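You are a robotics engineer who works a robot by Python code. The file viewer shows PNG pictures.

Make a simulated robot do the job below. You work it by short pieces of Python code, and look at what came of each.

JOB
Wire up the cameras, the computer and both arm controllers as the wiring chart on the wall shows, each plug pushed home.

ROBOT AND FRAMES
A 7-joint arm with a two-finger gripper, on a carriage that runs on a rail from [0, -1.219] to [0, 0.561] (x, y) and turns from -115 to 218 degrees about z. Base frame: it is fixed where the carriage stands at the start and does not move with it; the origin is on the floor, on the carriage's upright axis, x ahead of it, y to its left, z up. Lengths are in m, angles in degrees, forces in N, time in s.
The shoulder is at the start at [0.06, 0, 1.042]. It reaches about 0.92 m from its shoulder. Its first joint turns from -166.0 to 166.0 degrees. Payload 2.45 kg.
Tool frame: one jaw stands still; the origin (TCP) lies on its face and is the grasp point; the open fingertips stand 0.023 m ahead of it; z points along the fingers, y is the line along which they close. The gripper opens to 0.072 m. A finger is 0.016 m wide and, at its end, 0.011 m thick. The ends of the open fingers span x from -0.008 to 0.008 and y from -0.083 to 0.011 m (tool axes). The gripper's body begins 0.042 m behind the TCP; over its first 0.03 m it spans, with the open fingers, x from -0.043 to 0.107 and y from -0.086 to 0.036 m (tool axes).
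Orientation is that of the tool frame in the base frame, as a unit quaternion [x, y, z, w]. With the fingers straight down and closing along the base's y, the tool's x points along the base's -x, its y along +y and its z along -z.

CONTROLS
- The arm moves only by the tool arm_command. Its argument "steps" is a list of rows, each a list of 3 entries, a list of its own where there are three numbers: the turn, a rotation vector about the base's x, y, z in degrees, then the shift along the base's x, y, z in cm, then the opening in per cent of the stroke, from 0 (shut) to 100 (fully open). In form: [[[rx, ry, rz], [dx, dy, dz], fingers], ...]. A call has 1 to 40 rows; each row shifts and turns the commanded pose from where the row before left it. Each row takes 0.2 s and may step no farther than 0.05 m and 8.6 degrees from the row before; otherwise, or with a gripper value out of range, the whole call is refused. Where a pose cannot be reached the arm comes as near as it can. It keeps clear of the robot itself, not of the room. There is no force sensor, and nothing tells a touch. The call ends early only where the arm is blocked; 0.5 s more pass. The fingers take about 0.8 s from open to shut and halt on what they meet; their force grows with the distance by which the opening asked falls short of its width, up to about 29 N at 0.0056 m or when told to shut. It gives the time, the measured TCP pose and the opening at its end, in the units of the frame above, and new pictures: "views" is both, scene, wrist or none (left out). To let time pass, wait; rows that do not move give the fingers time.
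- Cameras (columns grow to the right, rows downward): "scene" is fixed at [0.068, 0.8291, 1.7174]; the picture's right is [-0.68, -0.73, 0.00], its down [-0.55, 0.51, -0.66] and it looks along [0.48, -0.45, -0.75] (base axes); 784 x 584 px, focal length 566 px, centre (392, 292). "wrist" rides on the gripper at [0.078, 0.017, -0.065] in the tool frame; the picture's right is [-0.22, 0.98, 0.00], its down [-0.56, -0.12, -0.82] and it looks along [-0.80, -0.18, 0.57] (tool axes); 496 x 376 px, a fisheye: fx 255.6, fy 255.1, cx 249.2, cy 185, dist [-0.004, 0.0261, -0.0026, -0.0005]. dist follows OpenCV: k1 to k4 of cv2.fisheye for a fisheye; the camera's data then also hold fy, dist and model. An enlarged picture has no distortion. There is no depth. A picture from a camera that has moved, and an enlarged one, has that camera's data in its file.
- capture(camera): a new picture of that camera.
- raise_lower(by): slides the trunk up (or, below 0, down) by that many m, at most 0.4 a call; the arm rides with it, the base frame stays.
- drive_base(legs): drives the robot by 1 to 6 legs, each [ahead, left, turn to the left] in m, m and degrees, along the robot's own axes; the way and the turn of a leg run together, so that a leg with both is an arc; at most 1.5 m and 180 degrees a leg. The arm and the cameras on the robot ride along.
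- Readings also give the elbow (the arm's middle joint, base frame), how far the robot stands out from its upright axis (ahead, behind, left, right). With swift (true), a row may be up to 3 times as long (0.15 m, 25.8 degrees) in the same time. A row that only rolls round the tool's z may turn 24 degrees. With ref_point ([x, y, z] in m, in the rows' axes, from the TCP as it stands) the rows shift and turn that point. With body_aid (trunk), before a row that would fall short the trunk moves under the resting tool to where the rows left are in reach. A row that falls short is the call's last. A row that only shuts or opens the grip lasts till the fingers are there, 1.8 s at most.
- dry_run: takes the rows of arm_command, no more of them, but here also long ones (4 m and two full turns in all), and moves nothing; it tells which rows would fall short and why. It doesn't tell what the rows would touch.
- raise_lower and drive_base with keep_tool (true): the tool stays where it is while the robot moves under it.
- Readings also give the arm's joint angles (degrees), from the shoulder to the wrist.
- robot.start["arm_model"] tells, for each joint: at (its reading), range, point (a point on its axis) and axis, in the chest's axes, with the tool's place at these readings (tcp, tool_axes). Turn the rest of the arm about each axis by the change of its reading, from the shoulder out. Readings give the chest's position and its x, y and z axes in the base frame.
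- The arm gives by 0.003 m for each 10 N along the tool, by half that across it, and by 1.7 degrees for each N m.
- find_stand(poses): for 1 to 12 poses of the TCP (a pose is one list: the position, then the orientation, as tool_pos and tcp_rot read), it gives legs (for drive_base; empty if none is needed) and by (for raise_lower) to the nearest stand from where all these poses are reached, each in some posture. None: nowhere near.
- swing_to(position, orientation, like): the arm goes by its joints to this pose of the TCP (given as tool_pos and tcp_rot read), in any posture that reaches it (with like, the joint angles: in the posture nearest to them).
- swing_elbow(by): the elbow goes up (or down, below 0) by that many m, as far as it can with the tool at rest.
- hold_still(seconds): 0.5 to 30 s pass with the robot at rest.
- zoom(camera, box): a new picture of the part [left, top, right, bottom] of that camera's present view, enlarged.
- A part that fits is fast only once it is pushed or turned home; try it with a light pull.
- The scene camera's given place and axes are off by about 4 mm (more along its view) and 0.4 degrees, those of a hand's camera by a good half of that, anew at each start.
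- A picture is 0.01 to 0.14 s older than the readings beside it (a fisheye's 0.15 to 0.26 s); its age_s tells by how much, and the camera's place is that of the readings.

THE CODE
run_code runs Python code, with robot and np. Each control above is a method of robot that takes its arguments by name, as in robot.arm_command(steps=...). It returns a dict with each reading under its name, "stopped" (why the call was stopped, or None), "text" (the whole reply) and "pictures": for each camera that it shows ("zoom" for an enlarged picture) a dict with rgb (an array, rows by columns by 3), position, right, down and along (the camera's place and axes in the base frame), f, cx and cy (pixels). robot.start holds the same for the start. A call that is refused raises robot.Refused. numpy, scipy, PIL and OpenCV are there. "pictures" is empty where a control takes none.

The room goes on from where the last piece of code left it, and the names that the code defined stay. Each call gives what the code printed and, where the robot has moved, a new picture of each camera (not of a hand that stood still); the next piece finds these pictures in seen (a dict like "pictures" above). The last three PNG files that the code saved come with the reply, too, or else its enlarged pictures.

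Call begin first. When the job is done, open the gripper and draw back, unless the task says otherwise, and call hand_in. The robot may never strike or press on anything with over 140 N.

Request:
begin()

```text
The code runs in /workdir/runs/start0.
time: 0.0
tool_pos: [0.3432, 0.293, 1.1127]
tcp_rot: [0.0, 1.0, 0.0, -0.001]
finger_gap: 0.0721
joint angles: [-46.9, 10.6, -0.8, 111.3, -18.5, 68.2, 27.3]
elbow: [0.138, 0.0826, 1.4359]
trunk travel left (down, up): [-0.525, 0.065]
robot x, y, heading: [-0.0041, 0.0063, 0.1]
stands out: [0.403, 0.228, 0.771, 1.429]
chest position: [-0.0009, -0.0005, 1.0426]
chest axes: [[1.0, 0.0, 0.0], [0.0, 1.0, 0.0], [0.0, 0.0, 1.0]]
at 0 s; pictures: scene, wrist
```

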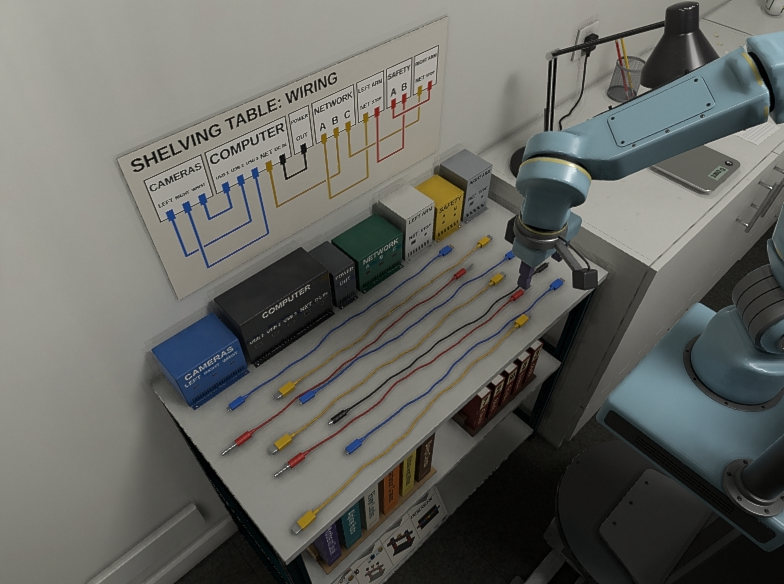

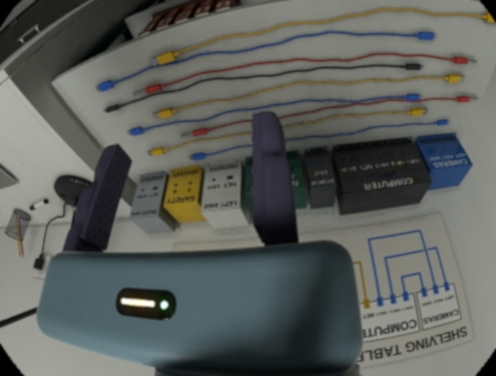

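```python
import numpy as np, cv2
from PIL import Image
print(robot.start.keys())
print(robot.start['text'])
print(robot.start['arm_model'])
for k,v in robot.start['pictures'].items():
    print(k,{a:b for a,b in v.items() if a!='rgb'})
r=robot.zoom(camera='scene',box=[110,90,300,300]); Image.fromarray(r['pictures']['zoom']['rgb']).save('z1.png')
print(r['text'])
r=robot.zoom(camera='scene',box=[270,10,460,220]); Image.fromarray(r['pictures']['zoom']['rgb']).save('z2.png')
```

```text
dict_keys(['stopped', 'text', 'time', 'tool_pos', 'tcp_rot', 'finger_gap', 'joint angles', 'elbow', 'trunk travel left (down, up)', 'robot x, y, heading', 'stands out', 'chest position', 'chest axes', 'pictures', 'arm_model'])
time: 0.0
tool_pos: [0.3432, 0.293, 1.1127]
tcp_rot: [0.0, 1.0, 0.0, -0.001]
finger_gap: 0.0721
joint angles: [-46.9, 10.6, -0.8, 111.3, -18.5, 68.2, 27.3]
elbow: [0.138, 0.0826, 1.4359]
trunk travel left (down, up): [-0.525, 0.065]
robot x, y, heading: [-0.0041, 0.0063, 0.1]
stands out: [0.403, 0.228, 0.771, 1.429]
chest position: [-0.0009, -0.0005, 1.0426]
chest axes: [[1.0, 0.0, 0.0], [0.0, 1.0, 0.0], [0.0, 0.0, 1.0]]
{'at': [-46.91, 10.62, -0.83, 111.29, -18.53, 68.21, 27.29], 'range': [[-164.0, 164.0], [-84.0, 118.0], [-147.0, 147.0], [2.0, 147.0], [-164.0, 164.0], [-164.0, 164.0], [-172.0, 172.0]], 'point': [[0.06, 0.0, -0.1684], [0.06, 0.0, 0.0], [0.0753, 0.0164, 0.1197], [0.1372, 0.0817, 0.3919], [0.2123, 0.1597, 0.3696], [0.3423, 0.2943, 0.2531], [0.3423, 0.2943, 0.1831]], 'axis': [[0.0, 0.0, -1.0], [-0.7303, 0.6831, 0.0], [0.1258, 0.1346, 0.9829], [-0.7205, 0.6935, -0.0027], [0.5897, 0.6106, -0.5285], [-0.397, 0.7696, -0.5002], [0.0, 0.0, -1.0]], 'slides': [False, False, False, False, False, False, False], 'tcp': [0.3423, 0.2943, 0.0715], 'tool_axes': [[-1.0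, 0.0001, 0.0], [0.0001, 1.0, 0.0], [0.0, 0.0, -1.0]]}
scene {'position': array([0.068 , 0.8291, 1.7174]), 'right': array([-0.6824, -0.731 ,  0.    ]), 'down': array([-0.5509,  0.5143, -0.6573]), 'along': array([ 0.4805, -0.4486, -0.7536]), 'f': 565.7, 'cx': 392.0, 'cy': 292.0, 'age_s': 0.069}
wrist {'position': array([0.2655, 0.3107, 1.178 ]), 'right': array([2.187e-01, 9.758e-01, 1.000e-04]), 'down': array([ 0.5598, -0.1255,  0.8191]), 'along': array([ 0.7992, -0.179 , -0.5737]), 'f': 255.6, 'cx': 249.2, 'cy': 185.0, 'fy': 255.1, 'dist': array([-0.004 ,  0.0261, -0.0026, -0.0005]), 'model': 'fisheye', 'age_s': 0.26}
2.78 times; it has an f, cx and cy of its own
at 0 s; pictures: z1.png, z2.png
```

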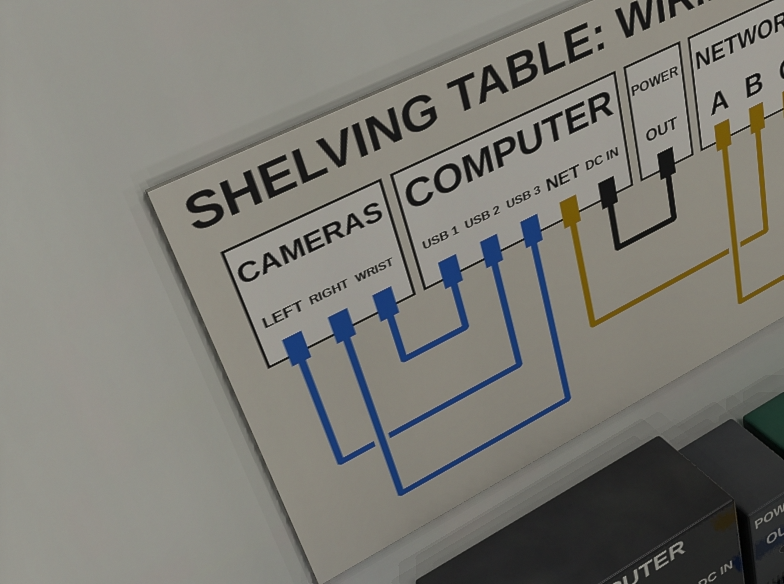

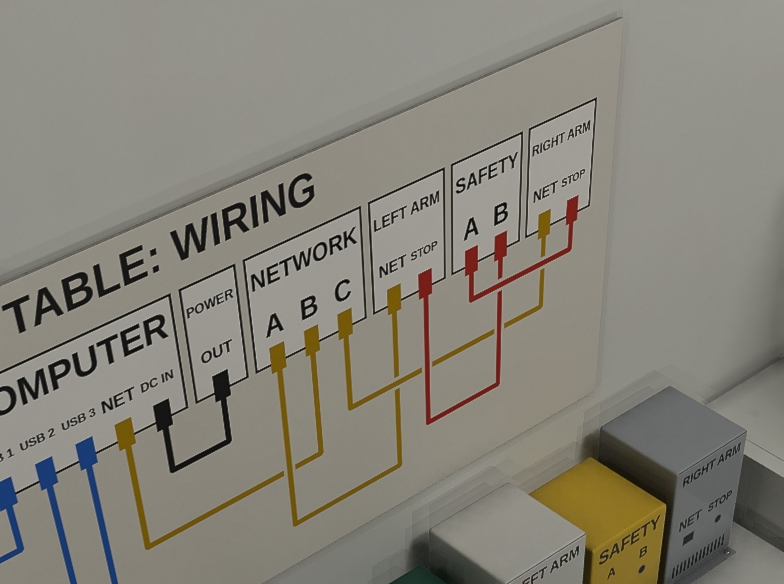

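```python
def zs(cam,box,name):
    r=robot.zoom(camera=cam,box=box); p=r['pictures']['zoom']; Image.fromarray(p['rgb']).save(name); return p
a=zs('scene',[150,300,290,420],'z1.png')
b=zs('scene',[240,240,400,370],'z2.png')
c=zs('scene',[370,150,510,270],'z3.png')
print({k:v for k,v in a.items() if k!='rgb'})
```

```text
{'position': array([0.068 , 0.8291, 1.7174]), 'right': array([-0.6824, -0.731 ,  0.    ]), 'down': array([-0.5509,  0.5143, -0.6573]), 'along': array([ 0.4805, -0.4486, -0.7536]), 'f': 2753.1, 'cx': 1229.1, 'cy': -38.9, 'age_s': 0.069}
at 0 s; pictures: z1.png, z2.png, z3.png
```

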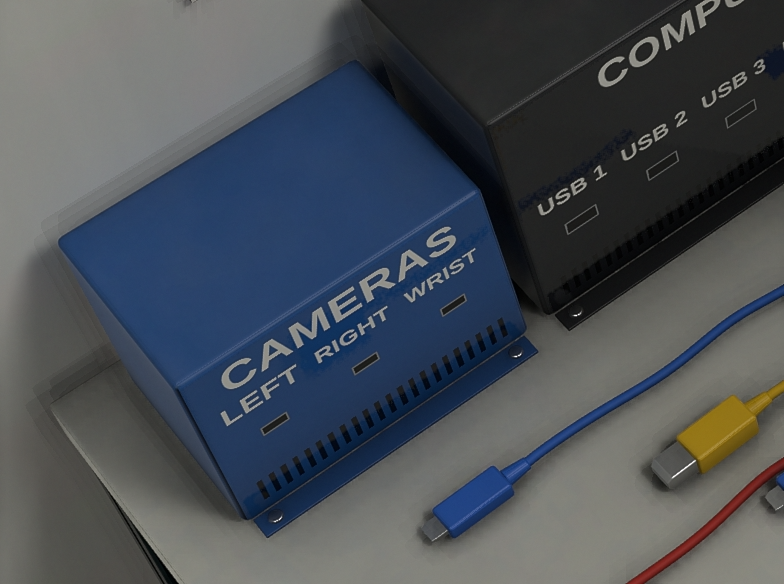

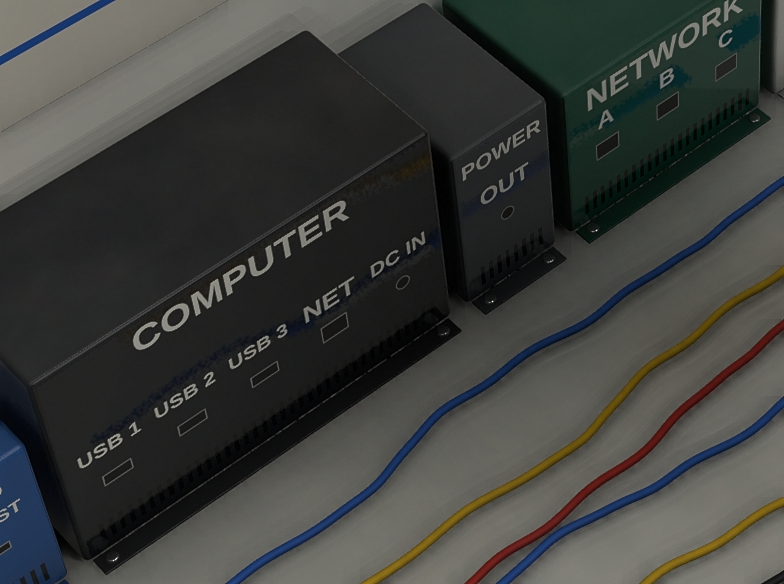

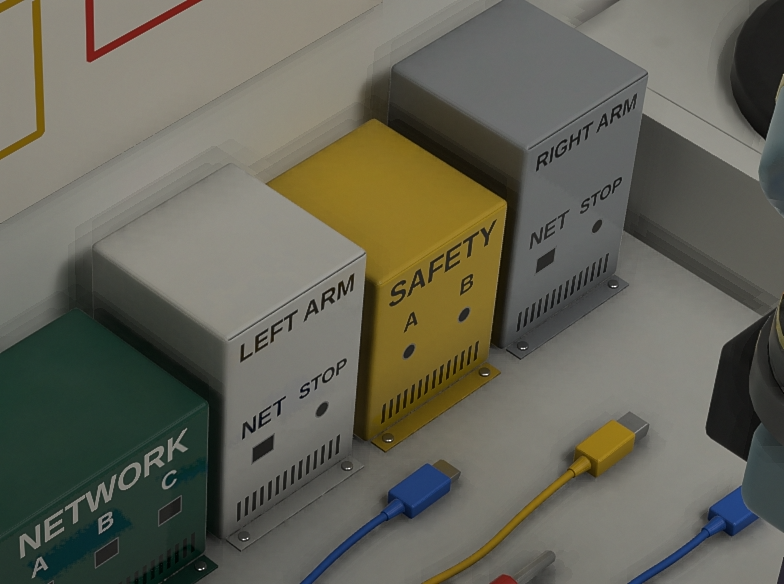

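```python
a=zs('scene',[210,370,370,490],'z1.png')
b=zs('scene',[430,225,575,335],'z2.png')
c=zs('scene',[270,430,410,540],'z3.png')
```

```text
at 0 s; pictures: z1.png, z2.png, z3.png
```

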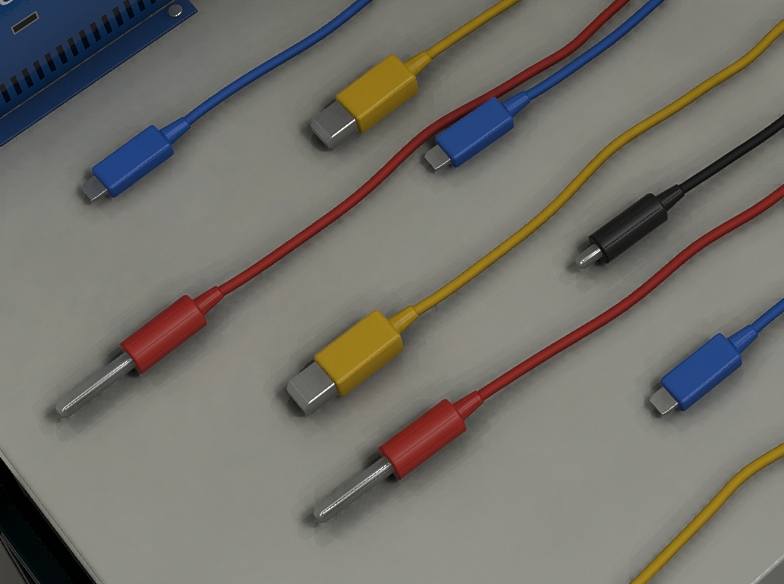

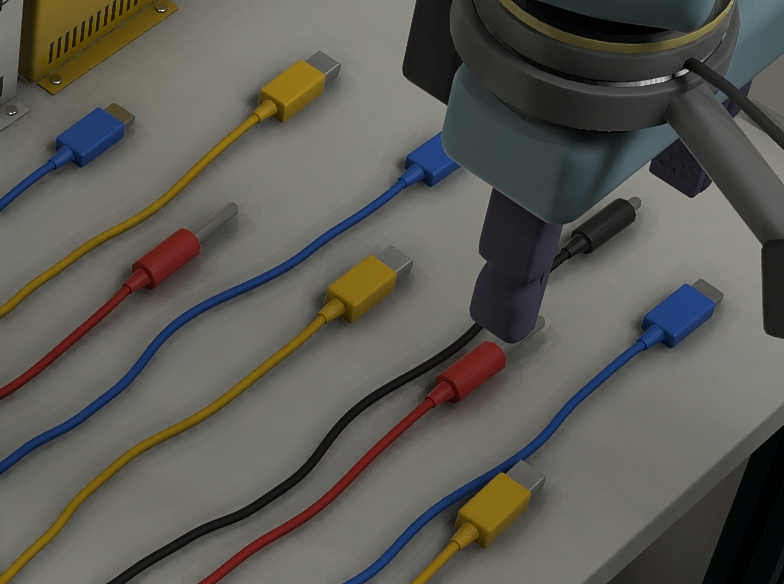

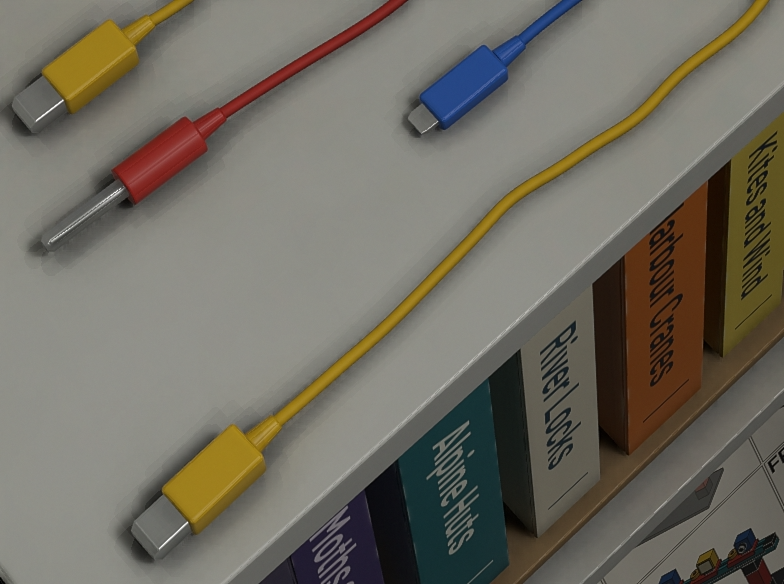

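```python
from scipy.spatial.transform import Rotation as Rot
import pickle, time
def ray(p,u,v):
    if p.get('model')=='fisheye':
        K=np.array([[p['f'],0,p['cx']],[0,p['fy'],p['cy']],[0,0,1.]])
        x=(u-p['cx'])/p['f']; y=(v-p['cy'])/p['fy']
        td=np.hypot(x,y); k=p['dist']; t=td
        for _ in range(20):
            fv=t*(1+k[0]*t**2+k[1]*t**4+k[2]*t**6+k[3]*t**8)-td
            df=1+3*k[0]*t**2+5*k[1]*t**4+7*k[2]*t**6+9*k[3]*t**8
            t-=fv/df
        s=np.sin(t)/max(td,1e-9)
        d=x*s*np.array(p['right'])+y*s*np.array(p['down'])+np.cos(t)*np.array(p['along'])
    else:
        d=(u-p['cx'])/p['f']*np.array(p['right'])+(v-p['cy'])/p.get('fy',p['f'])*np.array(p['down'])+np.array(p['along'])
    return np.array(p['position'],float),d/np.linalg.norm(d)
def proj(p,X):
    X=np.atleast_2d(X)-np.array(p['position'])
    c=np.stack([X@p['right'],X@p['down'],X@p['along']],1)
    if p.get('model')=='fisheye':
        r=np.hypot(c[:,0],c[:,1]); t=np.arctan2(r,c[:,2]); k=p['dist']
        td=t*(1+k[0]*t**2+k[1]*t**4+k[2]*t**6+k[3]*t**8)
        o=np.stack([p['f']*td*c[:,0]/r+p['cx'],p['fy']*td*c[:,1]/r+p['cy']],1)
    else:
        o=np.stack([p['f']*c[:,0]/c[:,2]+p['cx'],p.get('fy',p['f'])*c[:,1]/c[:,2]+p['cy']],1)
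    return o
def tri(rays):
    A=np.zeros((3,3));b=np.zeros(3)
    for o,d in rays:
        M=np.eye(3)-np.outer(d,d);A+=M;b+=M@o
    X=np.linalg.solve(A,b)
    return X,[round(float(np.linalg.norm((np.eye(3)-np.outer(d,d))@(X-o)))*1000,2) for o,d in rays]
def onplane(p,u,v,ax,val):
    o,d=ray(p,u,v); return o+d*(val-o[ax])/d[ax]
S0=robot.start['pictures']['scene'];W0=robot.start['pictures']['wrist']
np.set_printoptions(precision=4,suppress=True,linewidth=150)
for s,w in [((447,250),(198,156)),((484,241),(156,151)),((557,285),(105,86)),((521,320),(165,58)),((353,446),(426,36)),((236,403),(442,122)),((285,389),(417,112)),((243,438),(463,99)),((296,461),(460,60))]:
    print(tri([ray(S0,*s),ray(W0,*w)]))
a=zs('wrist',[120,130,300,240],'z1.png');print({k:v for k,v in a.items() if k!='rgb'})
b=zs('wrist',[300,110,480,230],'z2.png');print({k:v for k,v in b.items() if k!='rgb'})
```

```text
(array([0.6619, 0.1012, 0.7955]), [1.56, 1.56])
(array([0.6342, 0.    , 0.7793]), [0.22, 0.22])
(array([ 0.4388, -0.0296,  0.7597]), [0.44, 0.44])
(array([0.4179, 0.1326, 0.7884]), [1.7, 1.7])
(array([0.4394, 0.5744, 0.7967]), [1.3, 1.3])
(array([0.652 , 0.677 , 0.7951]), [1.6, 1.6])
(array([0.613 , 0.5939, 0.798 ]), [1.48, 1.48])
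(array([0.5807, 0.707 , 0.8007]), [1.47, 1.47])
(array([0.4851, 0.6638, 0.7981]), [0.68, 0.68])
{'position': array([0.2655, 0.3107, 1.178 ]), 'right': array([0.2187, 0.9758, 0.0001]), 'down': array([ 0.5598, -0.1255,  0.8191]), 'along': array([ 0.7992, -0.179 , -0.5737]), 'f': 646.1, 'cx': 363.4, 'cy': 247.8, 'age_s': 0.26}
{'position': array([0.2655, 0.3107, 1.178 ]), 'right': array([0.2187, 0.9758, 0.0001]), 'down': array([ 0.5598, -0.1255,  0.8191]), 'along': array([ 0.7992, -0.179 , -0.5737]), 'f': 455.3, 'cx': -92.2, 'cy': 287.5, 'age_s': 0.26}
at 0 s; pictures: z1.png, z2.png
```

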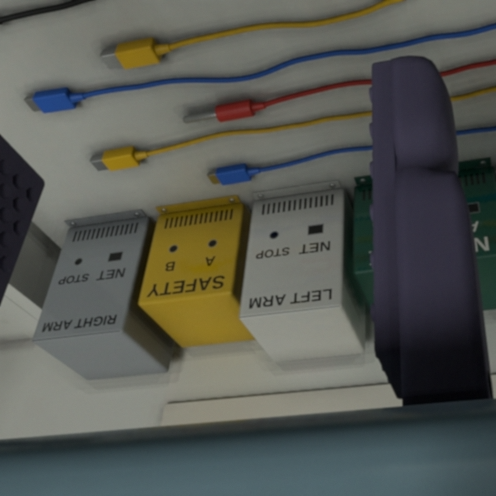

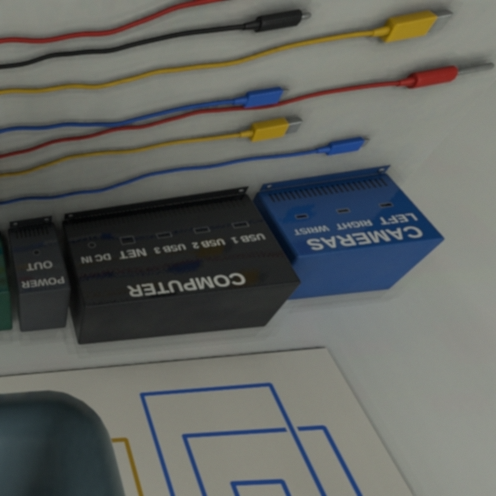

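```python
ST={'last':robot.start,'grip':100.0}
def upd(r):
    if 'tool_pos' in r: ST['last']=r
    if r.get('stopped'): print('STOPPED:',r['stopped'])
    return r
def pose():
    r=ST['last']; return np.array(r['tool_pos'],float),Rot.from_quat(r['tcp_rot']).as_matrix()
R0=np.diag([-1.,1,-1])
def Rt(yaw=0,tilt=0,roll=0):
    return Rot.from_euler('z',yaw,degrees=True).as_matrix()@Rot.from_euler('x',roll,degrees=True).as_matrix()@Rot.from_euler('y',-tilt,degrees=True).as_matrix()@R0
print(Rt(0,25))
def rows_between(p0,Ra,p1,Rb,g,step=0.04,ang=8):
    rv=Rot.from_matrix(Rb@Ra.T).as_rotvec(degrees=True); d=np.array(p1)-p0
    n=max(1,int(np.ceil(np.linalg.norm(d)/step)),int(np.ceil(np.linalg.norm(rv)/ang)))
    return [[list(map(float,rv/n)),list(map(float,d/n*100)),float(g)] for _ in range(n)]
S=robot.start['pictures']['scene']
def sz(box,u,v):
    # pixel in an enlarged scene picture -> ray
    w,h=box[2]-box[0],box[3]-box[1]; k=min(784/w,584/h)
    cu,cv=(box[0]+box[2])/2,(box[1]+box[3])/2
    return ray(S,cu+(u-392)/k,cv+(v-292)/k)
B1=[150,300,290,420];B2=[240,240,400,370];B3=[370,150,510,270]
for n,r1,r2 in [('camL',sz(B1,275,423),ray(b,386,205)),('camW',sz(B1,454,305),ray(b,302,216)),('usb1',sz(B2,118,471),ray(b,240,224)),('net',sz(B2,335,328),ray(b,127,240)),('dc',sz(B2,403,283),ray(b,91,245)),
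  ('Lnet',sz(B3,263,447),ray(a,316,229)),('SA',sz(B3,409,351),ray(a,213,243)),('Rstop',sz(B3,597,226),ray(a,79,261)),
  ('camtop',sz(B1,178,390),ray(b,444,238)),('comptop',sz(B2,32,385),ray(b,299,282)),('Rarm top',sz(B3,648,73),ray(a,35,340)),('Larm top',sz(B3,228,337),ray(a,343,303)),('camscrew',sz(B1,276,518),ray(b,384,169)),('rscrew',sz(B3,614,285),ray(a,72,222))]:
    print(n,tri([r1,r2]))
zs('scene',[480,130,620,310],'z1.png');
```

```text
[[-0.9063  0.      0.4226]
 [ 0.      1.      0.    ]
 [-0.4226  0.     -0.9063]]
camL (array([0.702 , 0.7186, 0.8392]), [0.82, 0.82])
camW (array([0.7016, 0.6418, 0.839 ]), [0.89, 0.89])
usb1 (array([0.7027, 0.583 , 0.838 ]), [1.22, 1.22])
net (array([0.7031, 0.4675, 0.8377]), [0.51, 0.51])
dc (array([0.7036, 0.4288, 0.8372]), [0.28, 0.28])
Lnet (array([0.7051, 0.1687, 0.8363]), [0.88, 0.88])
SA (array([0.7057, 0.0707, 0.8355]), [0.49, 0.49])
Rstop (array([ 0.7073, -0.0673,  0.8336]), [0.16, 0.16])
camtop (array([0.703 , 0.7425, 0.8873]), [0.33, 0.33])
comptop (array([0.7043, 0.606 , 0.9174]), [0.57, 0.57])
Rarm top (array([ 0.7064, -0.0878,  0.916 ]), [0.67, 0.67])
Larm top (array([0.7052, 0.1939, 0.9165]), [2.48, 2.48])
camscrew (array([0.6948, 0.7346, 0.797 ]), [1.42, 1.42])
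rscrew (array([ 0.7057, -0.0879,  0.7844]), [0.04, 0.04])
at 0 s; pictures: z1.png
```

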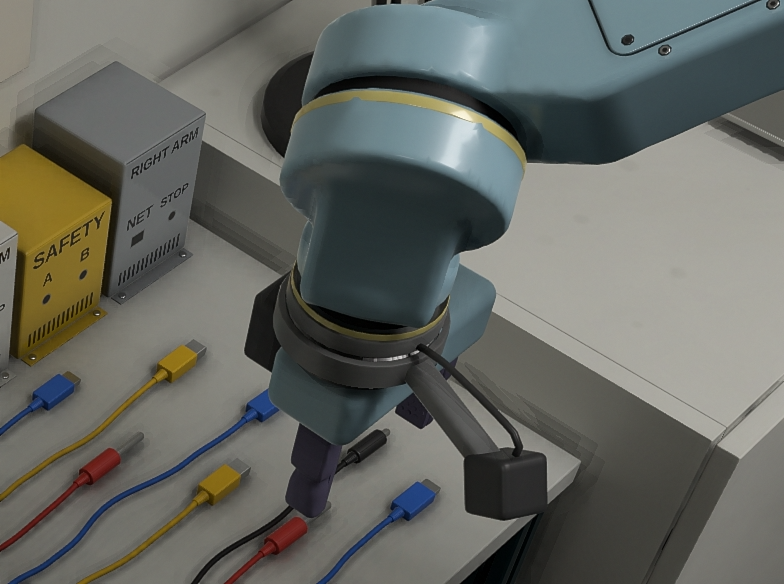

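```python
r=upd(robot.drive_base(legs=[[0,0.3,0]])); print(r['text'])
p,R=pose()
for tgt,Rg in [([0.68,0.72,0.86],Rt(0,25)),([0.68,-0.07,0.86],Rt(0,25)),([0.39,0.72,0.82],Rt(90,25)),([0.42,-0.03,0.82],Rt(-90,25)),([0.42,0.13,0.82],Rt(-90,25)),([0.65,0.68,0.82],Rt(90,25))]:
    d=robot.dry_run(steps=rows_between(p,R,tgt,Rg,100)); print(tgt,d['text'])
```

```text
time: 2.2
tool_pos: [0.3443, 0.5923, 1.113]
tcp_rot: [0.003, 1.0, 0.0, -0.001]
finger_gap: 0.0721
joint angles: [-46.9, 10.6, -0.8, 111.3, -18.5, 68.2, 27.3]
elbow: [0.1388, 0.3809, 1.4345]
trunk travel left (down, up): [-0.525, 0.065]
robot x, y, heading: [-0.0003, 0.3011, -0.3]
stands out: [0.402, 0.228, 0.471, 1.73]
chest position: [0.0004, 0.2996, 1.0419]
chest axes: [[1.0, -0.0045, 0.0002], [0.0045, 1.0, 0.0001], [-0.0002, -0.0001, 1.0]]
[0.68, 0.72, 0.86] every row is in reach
[0.68, -0.07, 0.86] every row is in reach
[0.39, 0.72, 0.82] every row is in reach
[0.42, -0.03, 0.82] every row is in reach
[0.42, 0.13, 0.82] every row is in reach
[0.65, 0.68, 0.82] every row is in reach
at 2 s; pictures: scene, wrist
```

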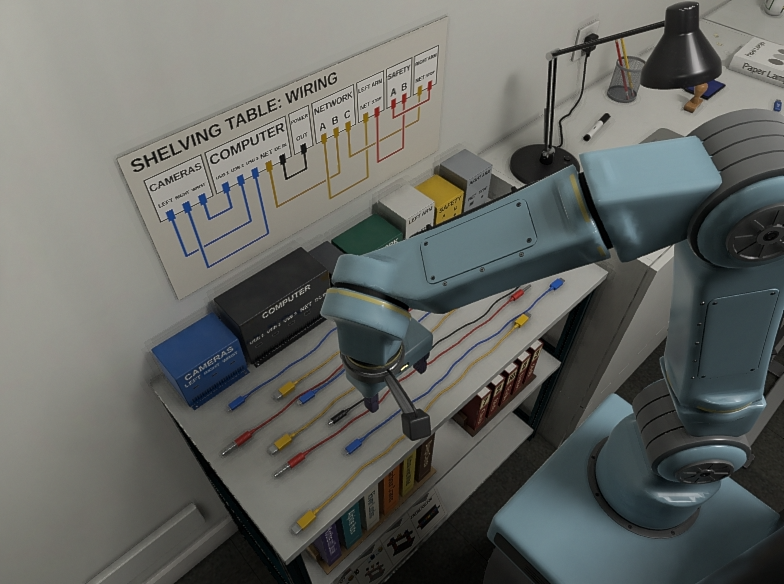

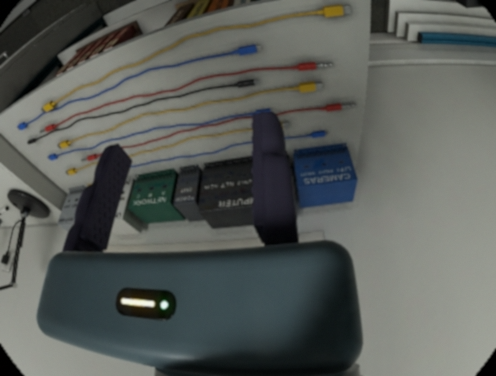

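```python
def move(pos=None,R=None,g=None,step=0.04,ang=8,views='none',frm=None):
    p0,Ra=pose() if frm is None else frm
    if pos is None: pos=p0
    if R is None: R=Ra
    if g is not None: ST['grip']=g
    rows=rows_between(p0,Ra,pos,R,ST['grip'],step,ang)
    r=None
    for i in range(0,len(rows),40):
        r=upd(robot.arm_command(steps=rows[i:i+40],views=views))
        if r.get('stopped'): break
    p,Rn=pose()
    ST['err']=(p-np.array(pos),Rot.from_matrix(Rn@R.T).as_rotvec(degrees=True))
    return r
def rep():
    p,R=pose(); print('pos',p,'err mm',ST['err'][0]*1000,'deg',ST['err'][1],'gap',ST['last']['finger_gap'],'q',ST['last']['joint angles'])
r=move([0.58,0.66,0.89],Rt(0,20),views='wrist'); rep()
print(r['text'])
a=zs('wrist',[130,40,330,240],'z1.png');print({k:v for k,v in a.items() if k!='rgb'})
```

```text
pos [0.5795 0.6603 0.8891] err mm [-0.5  0.3 -0.9] deg [0.0731 0.1898 0.2456] gap 0.0721 q [-44.2, 50.3, -9.2, 87.7, -19.5, 31.5, 40.2]
time: 4.4
tool_pos: [0.5795, 0.6603, 0.8891]
tcp_rot: [-0.002, 0.985, 0.001, 0.172]
finger_gap: 0.0721
joint angles: [-44.2, 50.3, -9.2, 87.7, -19.5, 31.5, 40.2]
elbow: [0.3048, 0.5304, 1.2721]
joints allow a turn about the tool's z of: [200.0, -240.0]
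trunk travel left (down, up): [-0.525, 0.065]
robot x, y, heading: [-0.0036, 0.3024, -0.1]
stands out: [0.601, 0.228, 0.471, 1.73]
chest position: [0.0005, 0.3, 1.042]
chest axes: [[1.0, -0.0045, 0.0002], [0.0045, 1.0, 0.0002], [-0.0002, -0.0002, 1.0]]
{'position': array([0.4843, 0.6771, 0.9233]), 'right': array([0.1994, 0.9772, 0.0727]), 'down': array([ 0.2502, -0.1225,  0.9605]), 'along': array([ 0.9474, -0.1733, -0.2689]), 'f': 528.8, 'cx': 301.0, 'cy': 368.9, 'age_s': 0.247}
at 4 s; pictures: scene, wrist, z1.png
```

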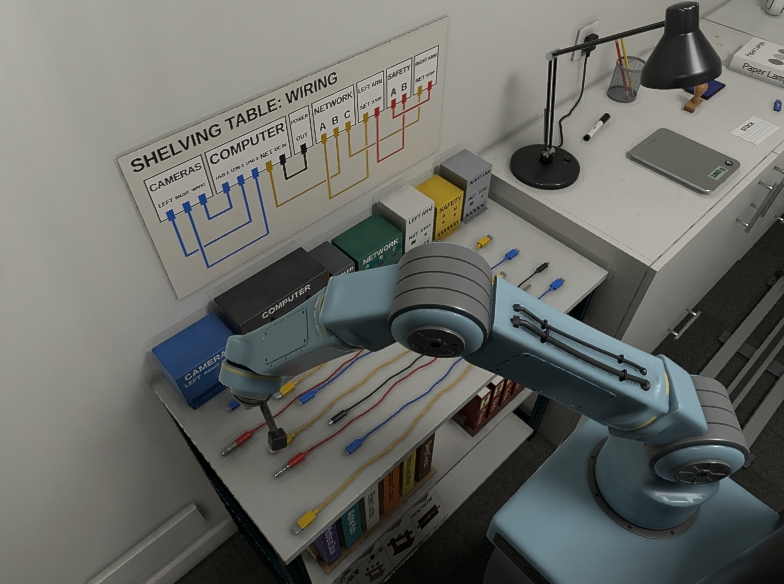

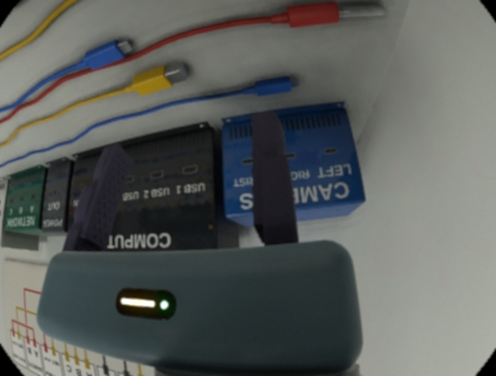

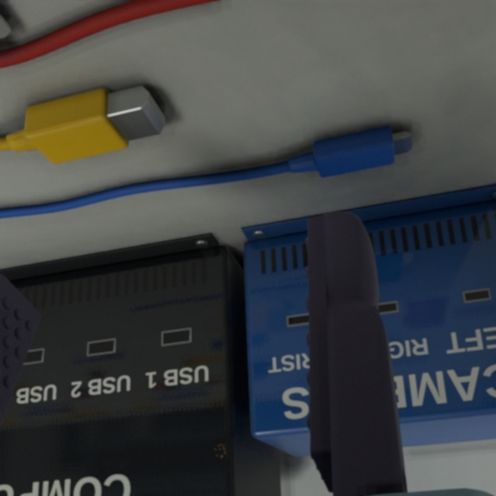

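```python
t=time.time()
for i in range(8):
    s=1 if i%2==0 else -1
    r=upd(robot.arm_command(steps=[[[0,0,0],[0,0,s*1.0],100]])); print(r['tool_pos'],r['tcp_rot'],r['joint angles'],r['time'])
for i in range(4):
    r=upd(robot.arm_command(steps=[[[0,0,0],[0,0,0],100]])); print(r['tool_pos'],r['tcp_rot'],r['joint angles'],r['time'])
print(time.time()-t)
r=upd(robot.arm_command(steps=[[[0,0,0],[0,0,0],25]])); print(r['finger_gap']); ST['grip']=25
robot.hold_still(seconds=0.5)
t=time.time();a=zs('wrist',[170,70,330,250],'z1.png');print(time.time()-t)
print({k:v for k,v in a.items() if k!='rgb'},a['rgb'].shape, repr(a['position'][0]),repr(a['right'][0]))
```

```text
[0.5803, 0.6606, 0.9002] [-0.002, 0.985, 0.001, 0.173] [-44.1, 49.3, -9.1, 87.5, -19.8, 32.8, 39.5] 5.1
[0.5798, 0.6607, 0.8904] [-0.002, 0.985, 0.001, 0.173] [-44.2, 50.3, -9.2, 87.5, -19.5, 31.6, 40.1] 5.6
[0.5801, 0.6603, 0.8998] [-0.002, 0.985, 0.001, 0.173] [-44.1, 49.4, -9.2, 87.4, -19.7, 32.8, 39.4] 6.2
[0.5795, 0.6613, 0.8906] [-0.002, 0.985, 0.001, 0.173] [-44.2, 50.3, -9.3, 87.5, -19.4, 31.7, 40.0] 6.9
[0.5794, 0.6611, 0.8995] [-0.002, 0.985, 0.001, 0.173] [-44.2, 49.4, -9.2, 87.4, -19.6, 32.8, 39.4] 7.6
[0.5801, 0.6617, 0.891] [-0.002, 0.985, 0.001, 0.173] [-44.2, 50.3, -9.3, 87.5, -19.4, 31.7, 40.0] 8.2
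[0.5795, 0.6613, 0.8999] [-0.002, 0.985, 0.001, 0.173] [-44.2, 49.4, -9.3, 87.5, -19.6, 32.8, 39.4] 8.8
[0.5802, 0.6609, 0.8893] [-0.001, 0.985, 0.001, 0.173] [-44.3, 50.3, -9.4, 87.5, -19.3, 31.7, 40.0] 9.3
[0.5802, 0.6609, 0.8895] [-0.002, 0.985, 0.001, 0.173] [-44.3, 50.3, -9.4, 87.6, -19.3, 31.6, 40.0] 9.5
[0.5801, 0.6609, 0.8893] [-0.002, 0.985, 0.001, 0.173] [-44.3, 50.3, -9.4, 87.6, -19.3, 31.6, 40.0] 9.8
[0.5801, 0.6609, 0.8893] [-0.002, 0.985, 0.001, 0.173] [-44.3, 50.3, -9.4, 87.6, -19.3, 31.6, 40.0] 10.1
[0.5801, 0.6609, 0.8894] [-0.002, 0.985, 0.001, 0.173] [-44.3, 50.3, -9.4, 87.6, -19.3, 31.6, 40.0] 10.4
3.6422951221466064
0.0175
1.2713720798492432
{'position': array([0.4853, 0.6779, 0.9239]), 'right': array([0.1991, 0.9772, 0.0744]), 'down': array([ 0.249 , -0.1238,  0.9606]), 'along': array([ 0.9479, -0.1727, -0.268 ]), 'f': 642.8, 'cx': 245.4, 'cy': 322.5, 'age_s': 0.23} (496, 496, 3) np.float64(0.4853) np.float64(0.1991)
at 12 s; pictures: scene, wrist, z1.png
```

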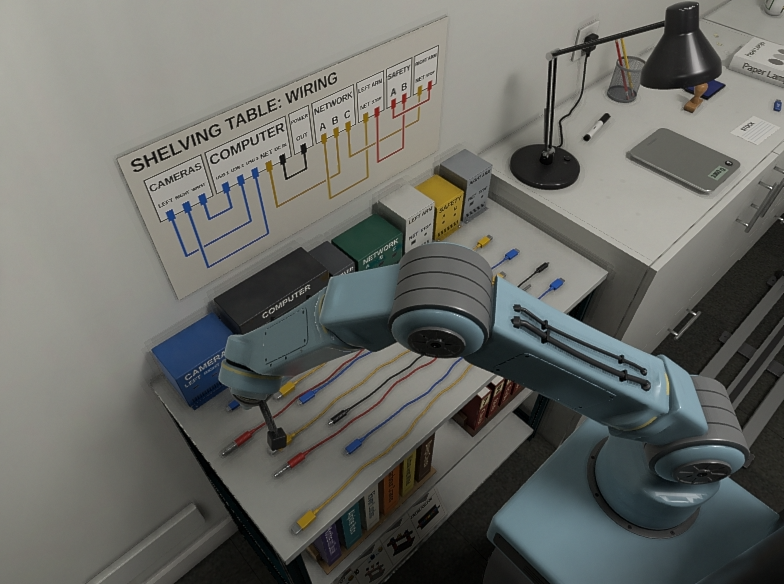

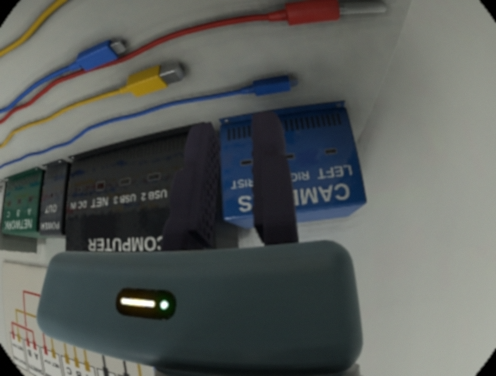

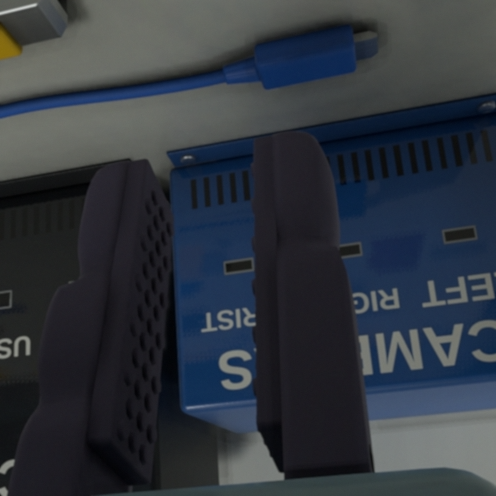

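```python
CAMP=np.array([0.078,0.017,-0.065])
p_,R_=np.array(robot.start['tool_pos']),Rot.from_quat(robot.start['tcp_rot']).as_matrix()
Wc=np.stack([W0['right'],W0['down'],W0['along']],1)
RC0=R_.T@Wc; print(RC0, R_.T@(W0['position']-p_))
def nomcam(p,R):
    C=R@RC0
    return dict(position=p+R@CAMP,right=C[:,0],down=C[:,1],along=C[:,2],f=255.6,fy=255.1,cx=249.2,cy=185.,dist=W0['dist'],model='fisheye')
def wzoom(pts,pad=4,minsz=60):
    c=nomcam(*pose()); uv=proj(c,np.array(pts))
    lo=uv.min(0)-pad; hi=uv.max(0)+pad; cen=(lo+hi)/2; s=max((hi-lo).max(),minsz)
    box=[cen[0]-s/2,cen[1]-s/2,cen[0]+s/2,cen[1]+s/2]
    box=[int(max(0,box[0])),int(max(0,box[1])),int(min(496,box[2])),int(min(376,box[3]))]
    r=robot.zoom(camera='wrist',box=box); z=r['pictures']['zoom']; z['tool']=pose(); z['q']=ST['last']['joint angles']
    return z
def settle(t=0.5):
    return upd(robot.hold_still(seconds=t))
CAL=[]
def calview(pos,R,yc):
    move(pos,R,g=100); settle(); 
    zz=[]
    for y0 in yc:
        zz.append(wzoom([[0.704,y0+a,b] for a in(-0.06,0.06) for b in (0.79,0.89)]))
    CAL.append(dict(cmd=(np.array(pos),R),z=zz,tool=pose(),q=ST['last']['joint angles']))
    rep()
calview([0.60,0.70,0.87],Rt(0,20),[0.68,0.56])
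calview([0.62,0.62,0.88],Rt(0,10),[0.68,0.56])
calview([0.60,0.60,0.87],Rt(30,20),[0.68,0.56])
calview([0.60,0.68,0.88],Rt(-25,25),[0.68,0.56])
calview([0.60,0.60,0.90],Rt(0,15,20),[0.68,0.56,0.45])
calview([0.60,0.60,0.90],Rt(0,15,-20),[0.68,0.56,0.45])
calview([0.62,0.53,0.865],Rt(0,25),[0.56,0.45])
ims=[cv2.resize(c['z'][0]['rgb'],(330,330)) for c in CAL[:6]]
Image.fromarray(np.vstack([np.hstack(ims[:3]),np.hstack(ims[3:])])).save('m.png')
```

```text
[[-0.2187 -0.5582 -0.8003]
 [ 0.9758 -0.1255 -0.179 ]
 [-0.0005 -0.8202  0.5721]] [ 0.0778  0.0177 -0.0651]
pos [0.5995 0.6998 0.8705] err mm [-0.5 -0.1  0.5] deg [-0.4517 -0.1687 -0.0796] gap 0.0718 q [-45.6, 57.0, -9.6, 76.4, -19.8, 37.4, 39.5]
pos [0.6202 0.6187 0.8783] err mm [ 0.3 -1.6 -1.7] deg [ 0.2583  0.0158 -0.3226] gap 0.0718 q [-32.0, 54.2, -1.2, 78.2, -18.0, 45.3, 24.0]
pos [0.6002 0.6008 0.8721] err mm [-0.3  0.4  0.9] deg [-0.0253 -0.0433  0.2373] gap 0.0718 q [-24.1, 49.2, 7.8, 94.5, -22.5, 19.9, 8.4]
pos [0.6003 0.6784 0.8794] err mm [ 0.1 -1.4 -0.4] deg [ 0.0378 -0.3462 -0.0685] gap 0.0718 q [-56.2, 59.5, -27.4, 76.2, -11.0, 43.4, 56.8]
pos [0.5992 0.6014 0.8987] err mm [-0.1  1.4  0.1] deg [-0.2426  0.3059 -0.0175] gap 0.0718 q [-16.5, 47.0, 14.9, 95.7, -3.6, 18.9, 21.4]
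pos [0.6011 0.5988 0.9019] err mm [ 0.9 -1.   1.7] deg [0.4717 0.0873 0.0864] gap 0.0718 q [-46.7, 53.9, -18.4, 80.2, -27.9, 54.5, 27.7]
pos [0.6193 0.5306 0.8653] err mm [-0.7  0.7  0.2] deg [-0.4724 -0.07    0.0127] gap 0.0718 q [-34.4, 49.1, -12.4, 99.1, -16.6, 12.2, 37.5]
at 25 s; pictures: scene, wrist, m.png
```

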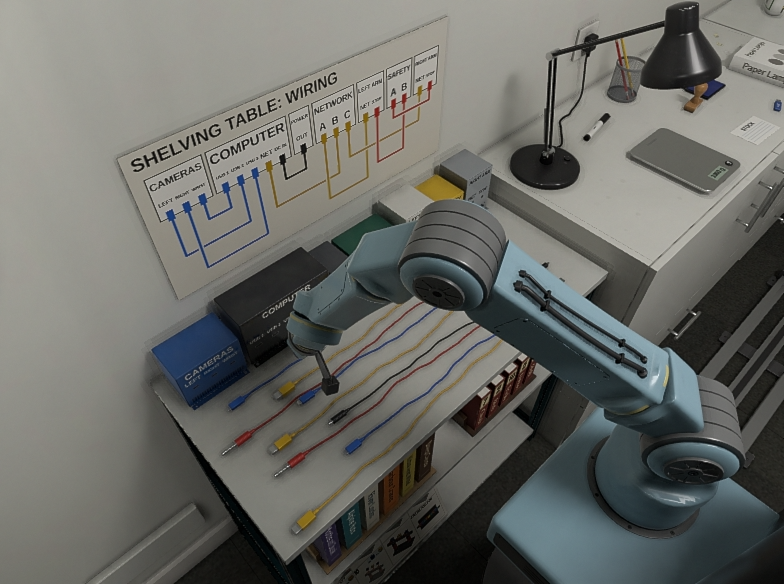

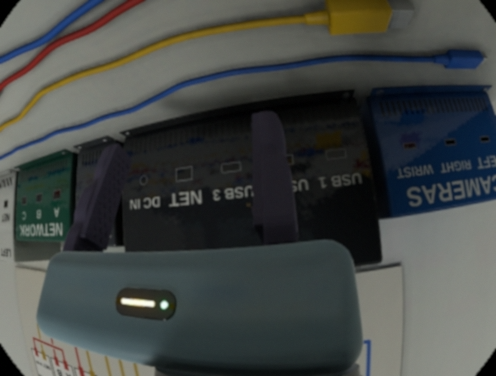

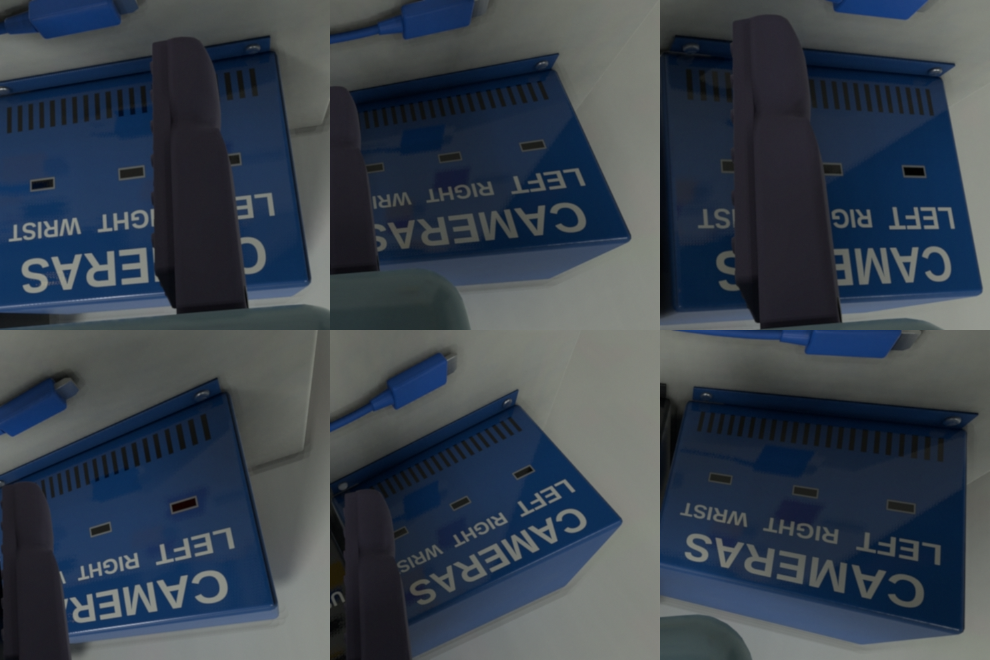

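```python
move([0.58,0.50,0.92],Rt(0,15))
r=upd(robot.raise_lower(by=-0.10,keep_tool=True)); print(r['text'])
calview([0.62,0.47,0.87],Rt(0,20),[0.56,0.45,0.35])
calview([0.60,0.45,0.88],Rt(-30,15),[0.56,0.45,0.35])
calview([0.60,0.42,0.88],Rt(30,15),[0.56,0.45,0.35])
calview([0.62,0.33,0.87],Rt(0,20),[0.45,0.35,0.27])
calview([0.63,0.27,0.90],Rt(0,0),[0.35,0.27,0.15])
calview([0.62,0.20,0.87],Rt(0,20),[0.27,0.15,0.05])
calview([0.60,0.20,0.89],Rt(-30,20,15),[0.27,0.15,0.05])
calview([0.60,0.12,0.89],Rt(20,20,-15),[0.27,0.15,0.05])
calview([0.62,0.10,0.87],Rt(0,20),[0.15,0.05,-0.05])
calview([0.62,0.0,0.87],Rt(0,20),[0.15,0.05,-0.05])
calview([0.60,0.0,0.88],Rt(-25,10),[0.05,-0.05])
calview([0.60,-0.04,0.88],Rt(20,15),[0.05,-0.05])
ims=[cv2.resize(c['z'][1]['rgb'],(250,250)) for c in CAL[7:19]]
Image.fromarray(np.vstack([np.hstack(ims[i:i+4]) for i in (0,4,8)])).save('m.png')
```

```text
time: 28.1
tool_pos: [0.5798, 0.5014, 0.9196]
tcp_rot: [0.002, 0.992, 0.003, 0.129]
finger_gap: 0.0718
joint angles: [-21.9, 30.6, 1.7, 98.9, -21.8, 43.2, 19.8]
elbow: [0.2856, 0.3888, 1.2717]
trunk travel left (down, up): [-0.425, 0.165]
robot x, y, heading: [-0.0036, 0.3024, -0.1]
stands out: [0.609, 0.228, 0.471, 1.73]
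chest position: [0.0004, 0.3003, 0.9425]
chest axes: [[1.0, -0.0045, 0.0], [0.0045, 1.0, 0.0], [0.0, 0.0, 1.0]]
pos [0.6211 0.4698 0.87  ] err mm [ 1.1 -0.2  0.1] deg [-0.1526 -0.0359  0.2058] gap 0.0718 q [-19.5, 36.6, -0.7, 99.1, -21.5, 30.1, 22.5]
pos [0.5994 0.4505 0.8799] err mm [-1.   0.9 -0.2] deg [ 0.2049 -0.0404 -0.008 ] gap 0.0718 q [-27.4, 35.8, -11.8, 98.2, -17.8, 42.5, 42.2]
pos [0.6003 0.4202 0.8798] err mm [ 0.2  0.1 -0.2] deg [ 0.0584 -0.0875 -0.0767] gap 0.0718 q [2.0, 34.4, 18.5, 102.6, -20.3, 35.3, -18.0]
pos [0.6192 0.3286 0.8696] err mm [-0.9 -1.7 -0.4] deg [ 0.2257 -0.3944  0.0398] gap 0.0718 q [-0.9, 33.5, 3.7, 105.6, -14.8, 24.2, 4.7]
pos [0.6295 0.2705 0.9005] err mm [-0.5  0.8  0.9] deg [-0.3438  0.2292  0.2292] gap 0.0718 q [6.4, 38.7, 6.0, 86.3, -22.6, 64.9, -16.8]
pos [0.6206 0.2011 0.8708] err mm [0.8 1.1 0.9] deg [-0.093   0.4157 -0.1328] gap 0.0718 q [17.7, 34.9, 9.4, 103.0, -11.3, 26.9, -13.9]
pos [0.6003 0.1995 0.8895] err mm [ 0.4 -0.5 -0.5] deg [ 0.163  -0.424  -0.5427] gap 0.0718 q [19.5, 30.2, 8.9, 109.5, 6.2, 19.6, 5.0]
pos [0.5989 0.1197 0.8903] err mm [-1.6 -0.6  0.6] deg [-0.1281 -0.1649  0.0118] gap 0.0718 q [27.5, 32.1, 12.1, 105.9, -21.3, 21.1, -32.7]
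pos [0.6213 0.1004 0.8685] err mm [ 1.2  0.7 -1.3] deg [-0.1327 -0.1487  0.0929] gap 0.0718 q [31.1, 38.5, 14.2, 96.8, -11.9, 31.0, -26.3]
pos [ 0.6189 -0.0003  0.8703] err mm [ 1.1  0.8 -0.1] deg [-0.0199  0.3028  0.1129] gap 0.0718 q [41.2, 44.0, 17.1, 85.6, -13.6, 40.1, -38.9]
pos [0.6016 0.0014 0.8797] err mm [ 1.5  1.2 -0.2] deg [-0.1914 -0.4205 -0.3939] gap 0.0718 q [30.5, 42.2, 2.6, 83.7, -15.1, 51.0, -16.3]
pos [ 0.5996 -0.0427  0.8802] err mm [-0.4 -3.   0.5] deg [0.3018 0.2254 0.3781] gap 0.0718 q [48.3, 47.8, 22.8, 76.5, -21.2, 57.9, -66.3]
at 50 s; pictures: scene, wrist, m.png
```

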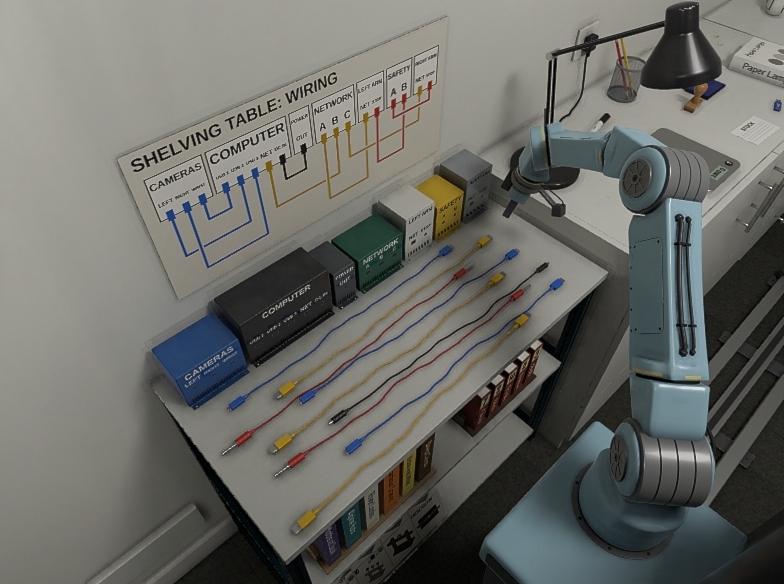

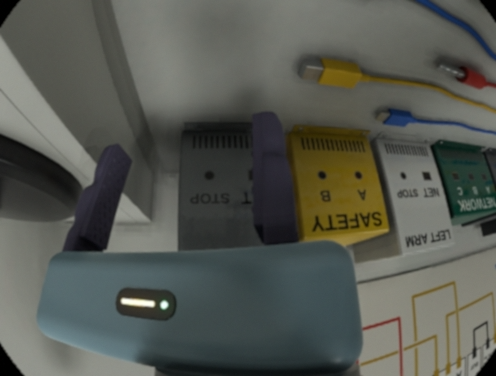

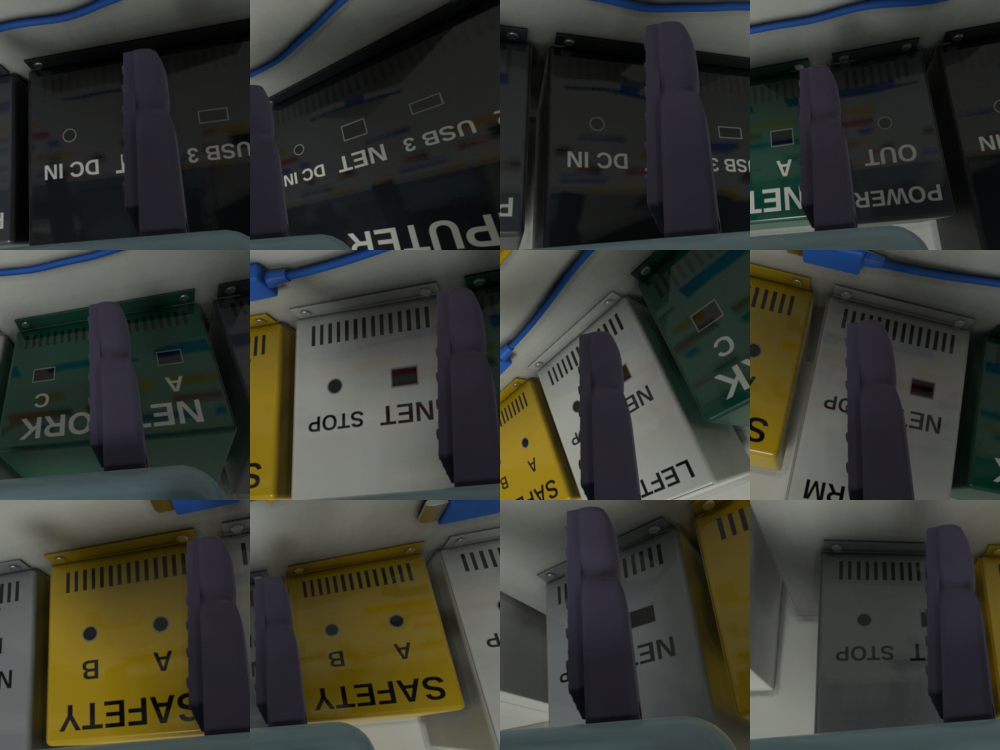

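```python
def szoom(X,w=130,h=97):
    uv=proj(S,np.array(X))[0]
    box=[int(uv[0]-w/2),int(uv[1]-h/2)]; box=[max(0,box[0]),max(0,box[1])]; box+= [box[0]+w,box[1]+h]
    return robot.zoom(camera='scene',box=box)['pictures']['zoom']
def sample(p,X,shape):
    uv=proj(p,X.reshape(-1,3)).astype(np.float32).reshape(shape+(2,))
    im=cv2.remap(p['rgb'],uv[...,0]+PXO,uv[...,1]+PXO,cv2.INTER_CUBIC)
    H,W=p['rgb'].shape[:2]
    ok=(uv[...,0]>1)&(uv[...,0]<W-2)&(uv[...,1]>1)&(uv[...,1]<H-2)
    return im,ok
PXO=-0.5
def ortho(p,y0,y1,z0,z1,res=0.0002,x=0.704):
    ys=np.arange(y0,y1,-res); zs_=np.arange(z1,z0,-res)
    Y,Z=np.meshgrid(ys,zs_); Xx=x(Y,Z) if callable(x) else np.full_like(Y,x)
    return sample(p,np.stack([Xx,Y,Z],-1),Y.shape)
SZ=[szoom([0.704,y,0.85]) for y in np.arange(0.70,-0.1,-0.11)]
acc=None
for zc,yc in zip(SZ,np.arange(0.70,-0.1,-0.11)):
    im,ok=ortho(zc,0.76,-0.11,0.79,0.92)
    Y=np.arange(0.76,-0.11,-0.0002)[None,:]; w=ok*np.exp(-((Y-yc)/0.03)**2)+1e-30
    if acc is None: acc=np.zeros(im.shape); ws=np.zeros(ok.shape)
    acc+=im*w[...,None]; ws+=w
REF=(acc/ws[...,None]).astype(np.uint8); print(REF.shape)
n=REF.shape[1]//3
Image.fromarray(np.vstack([REF[:,i*n:(i+1)*n] for i in range(3)])).resize((1087,1462)).save('m.png')
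```

```text
(650, 4350, 3)
at 50 s; pictures: m.png
```

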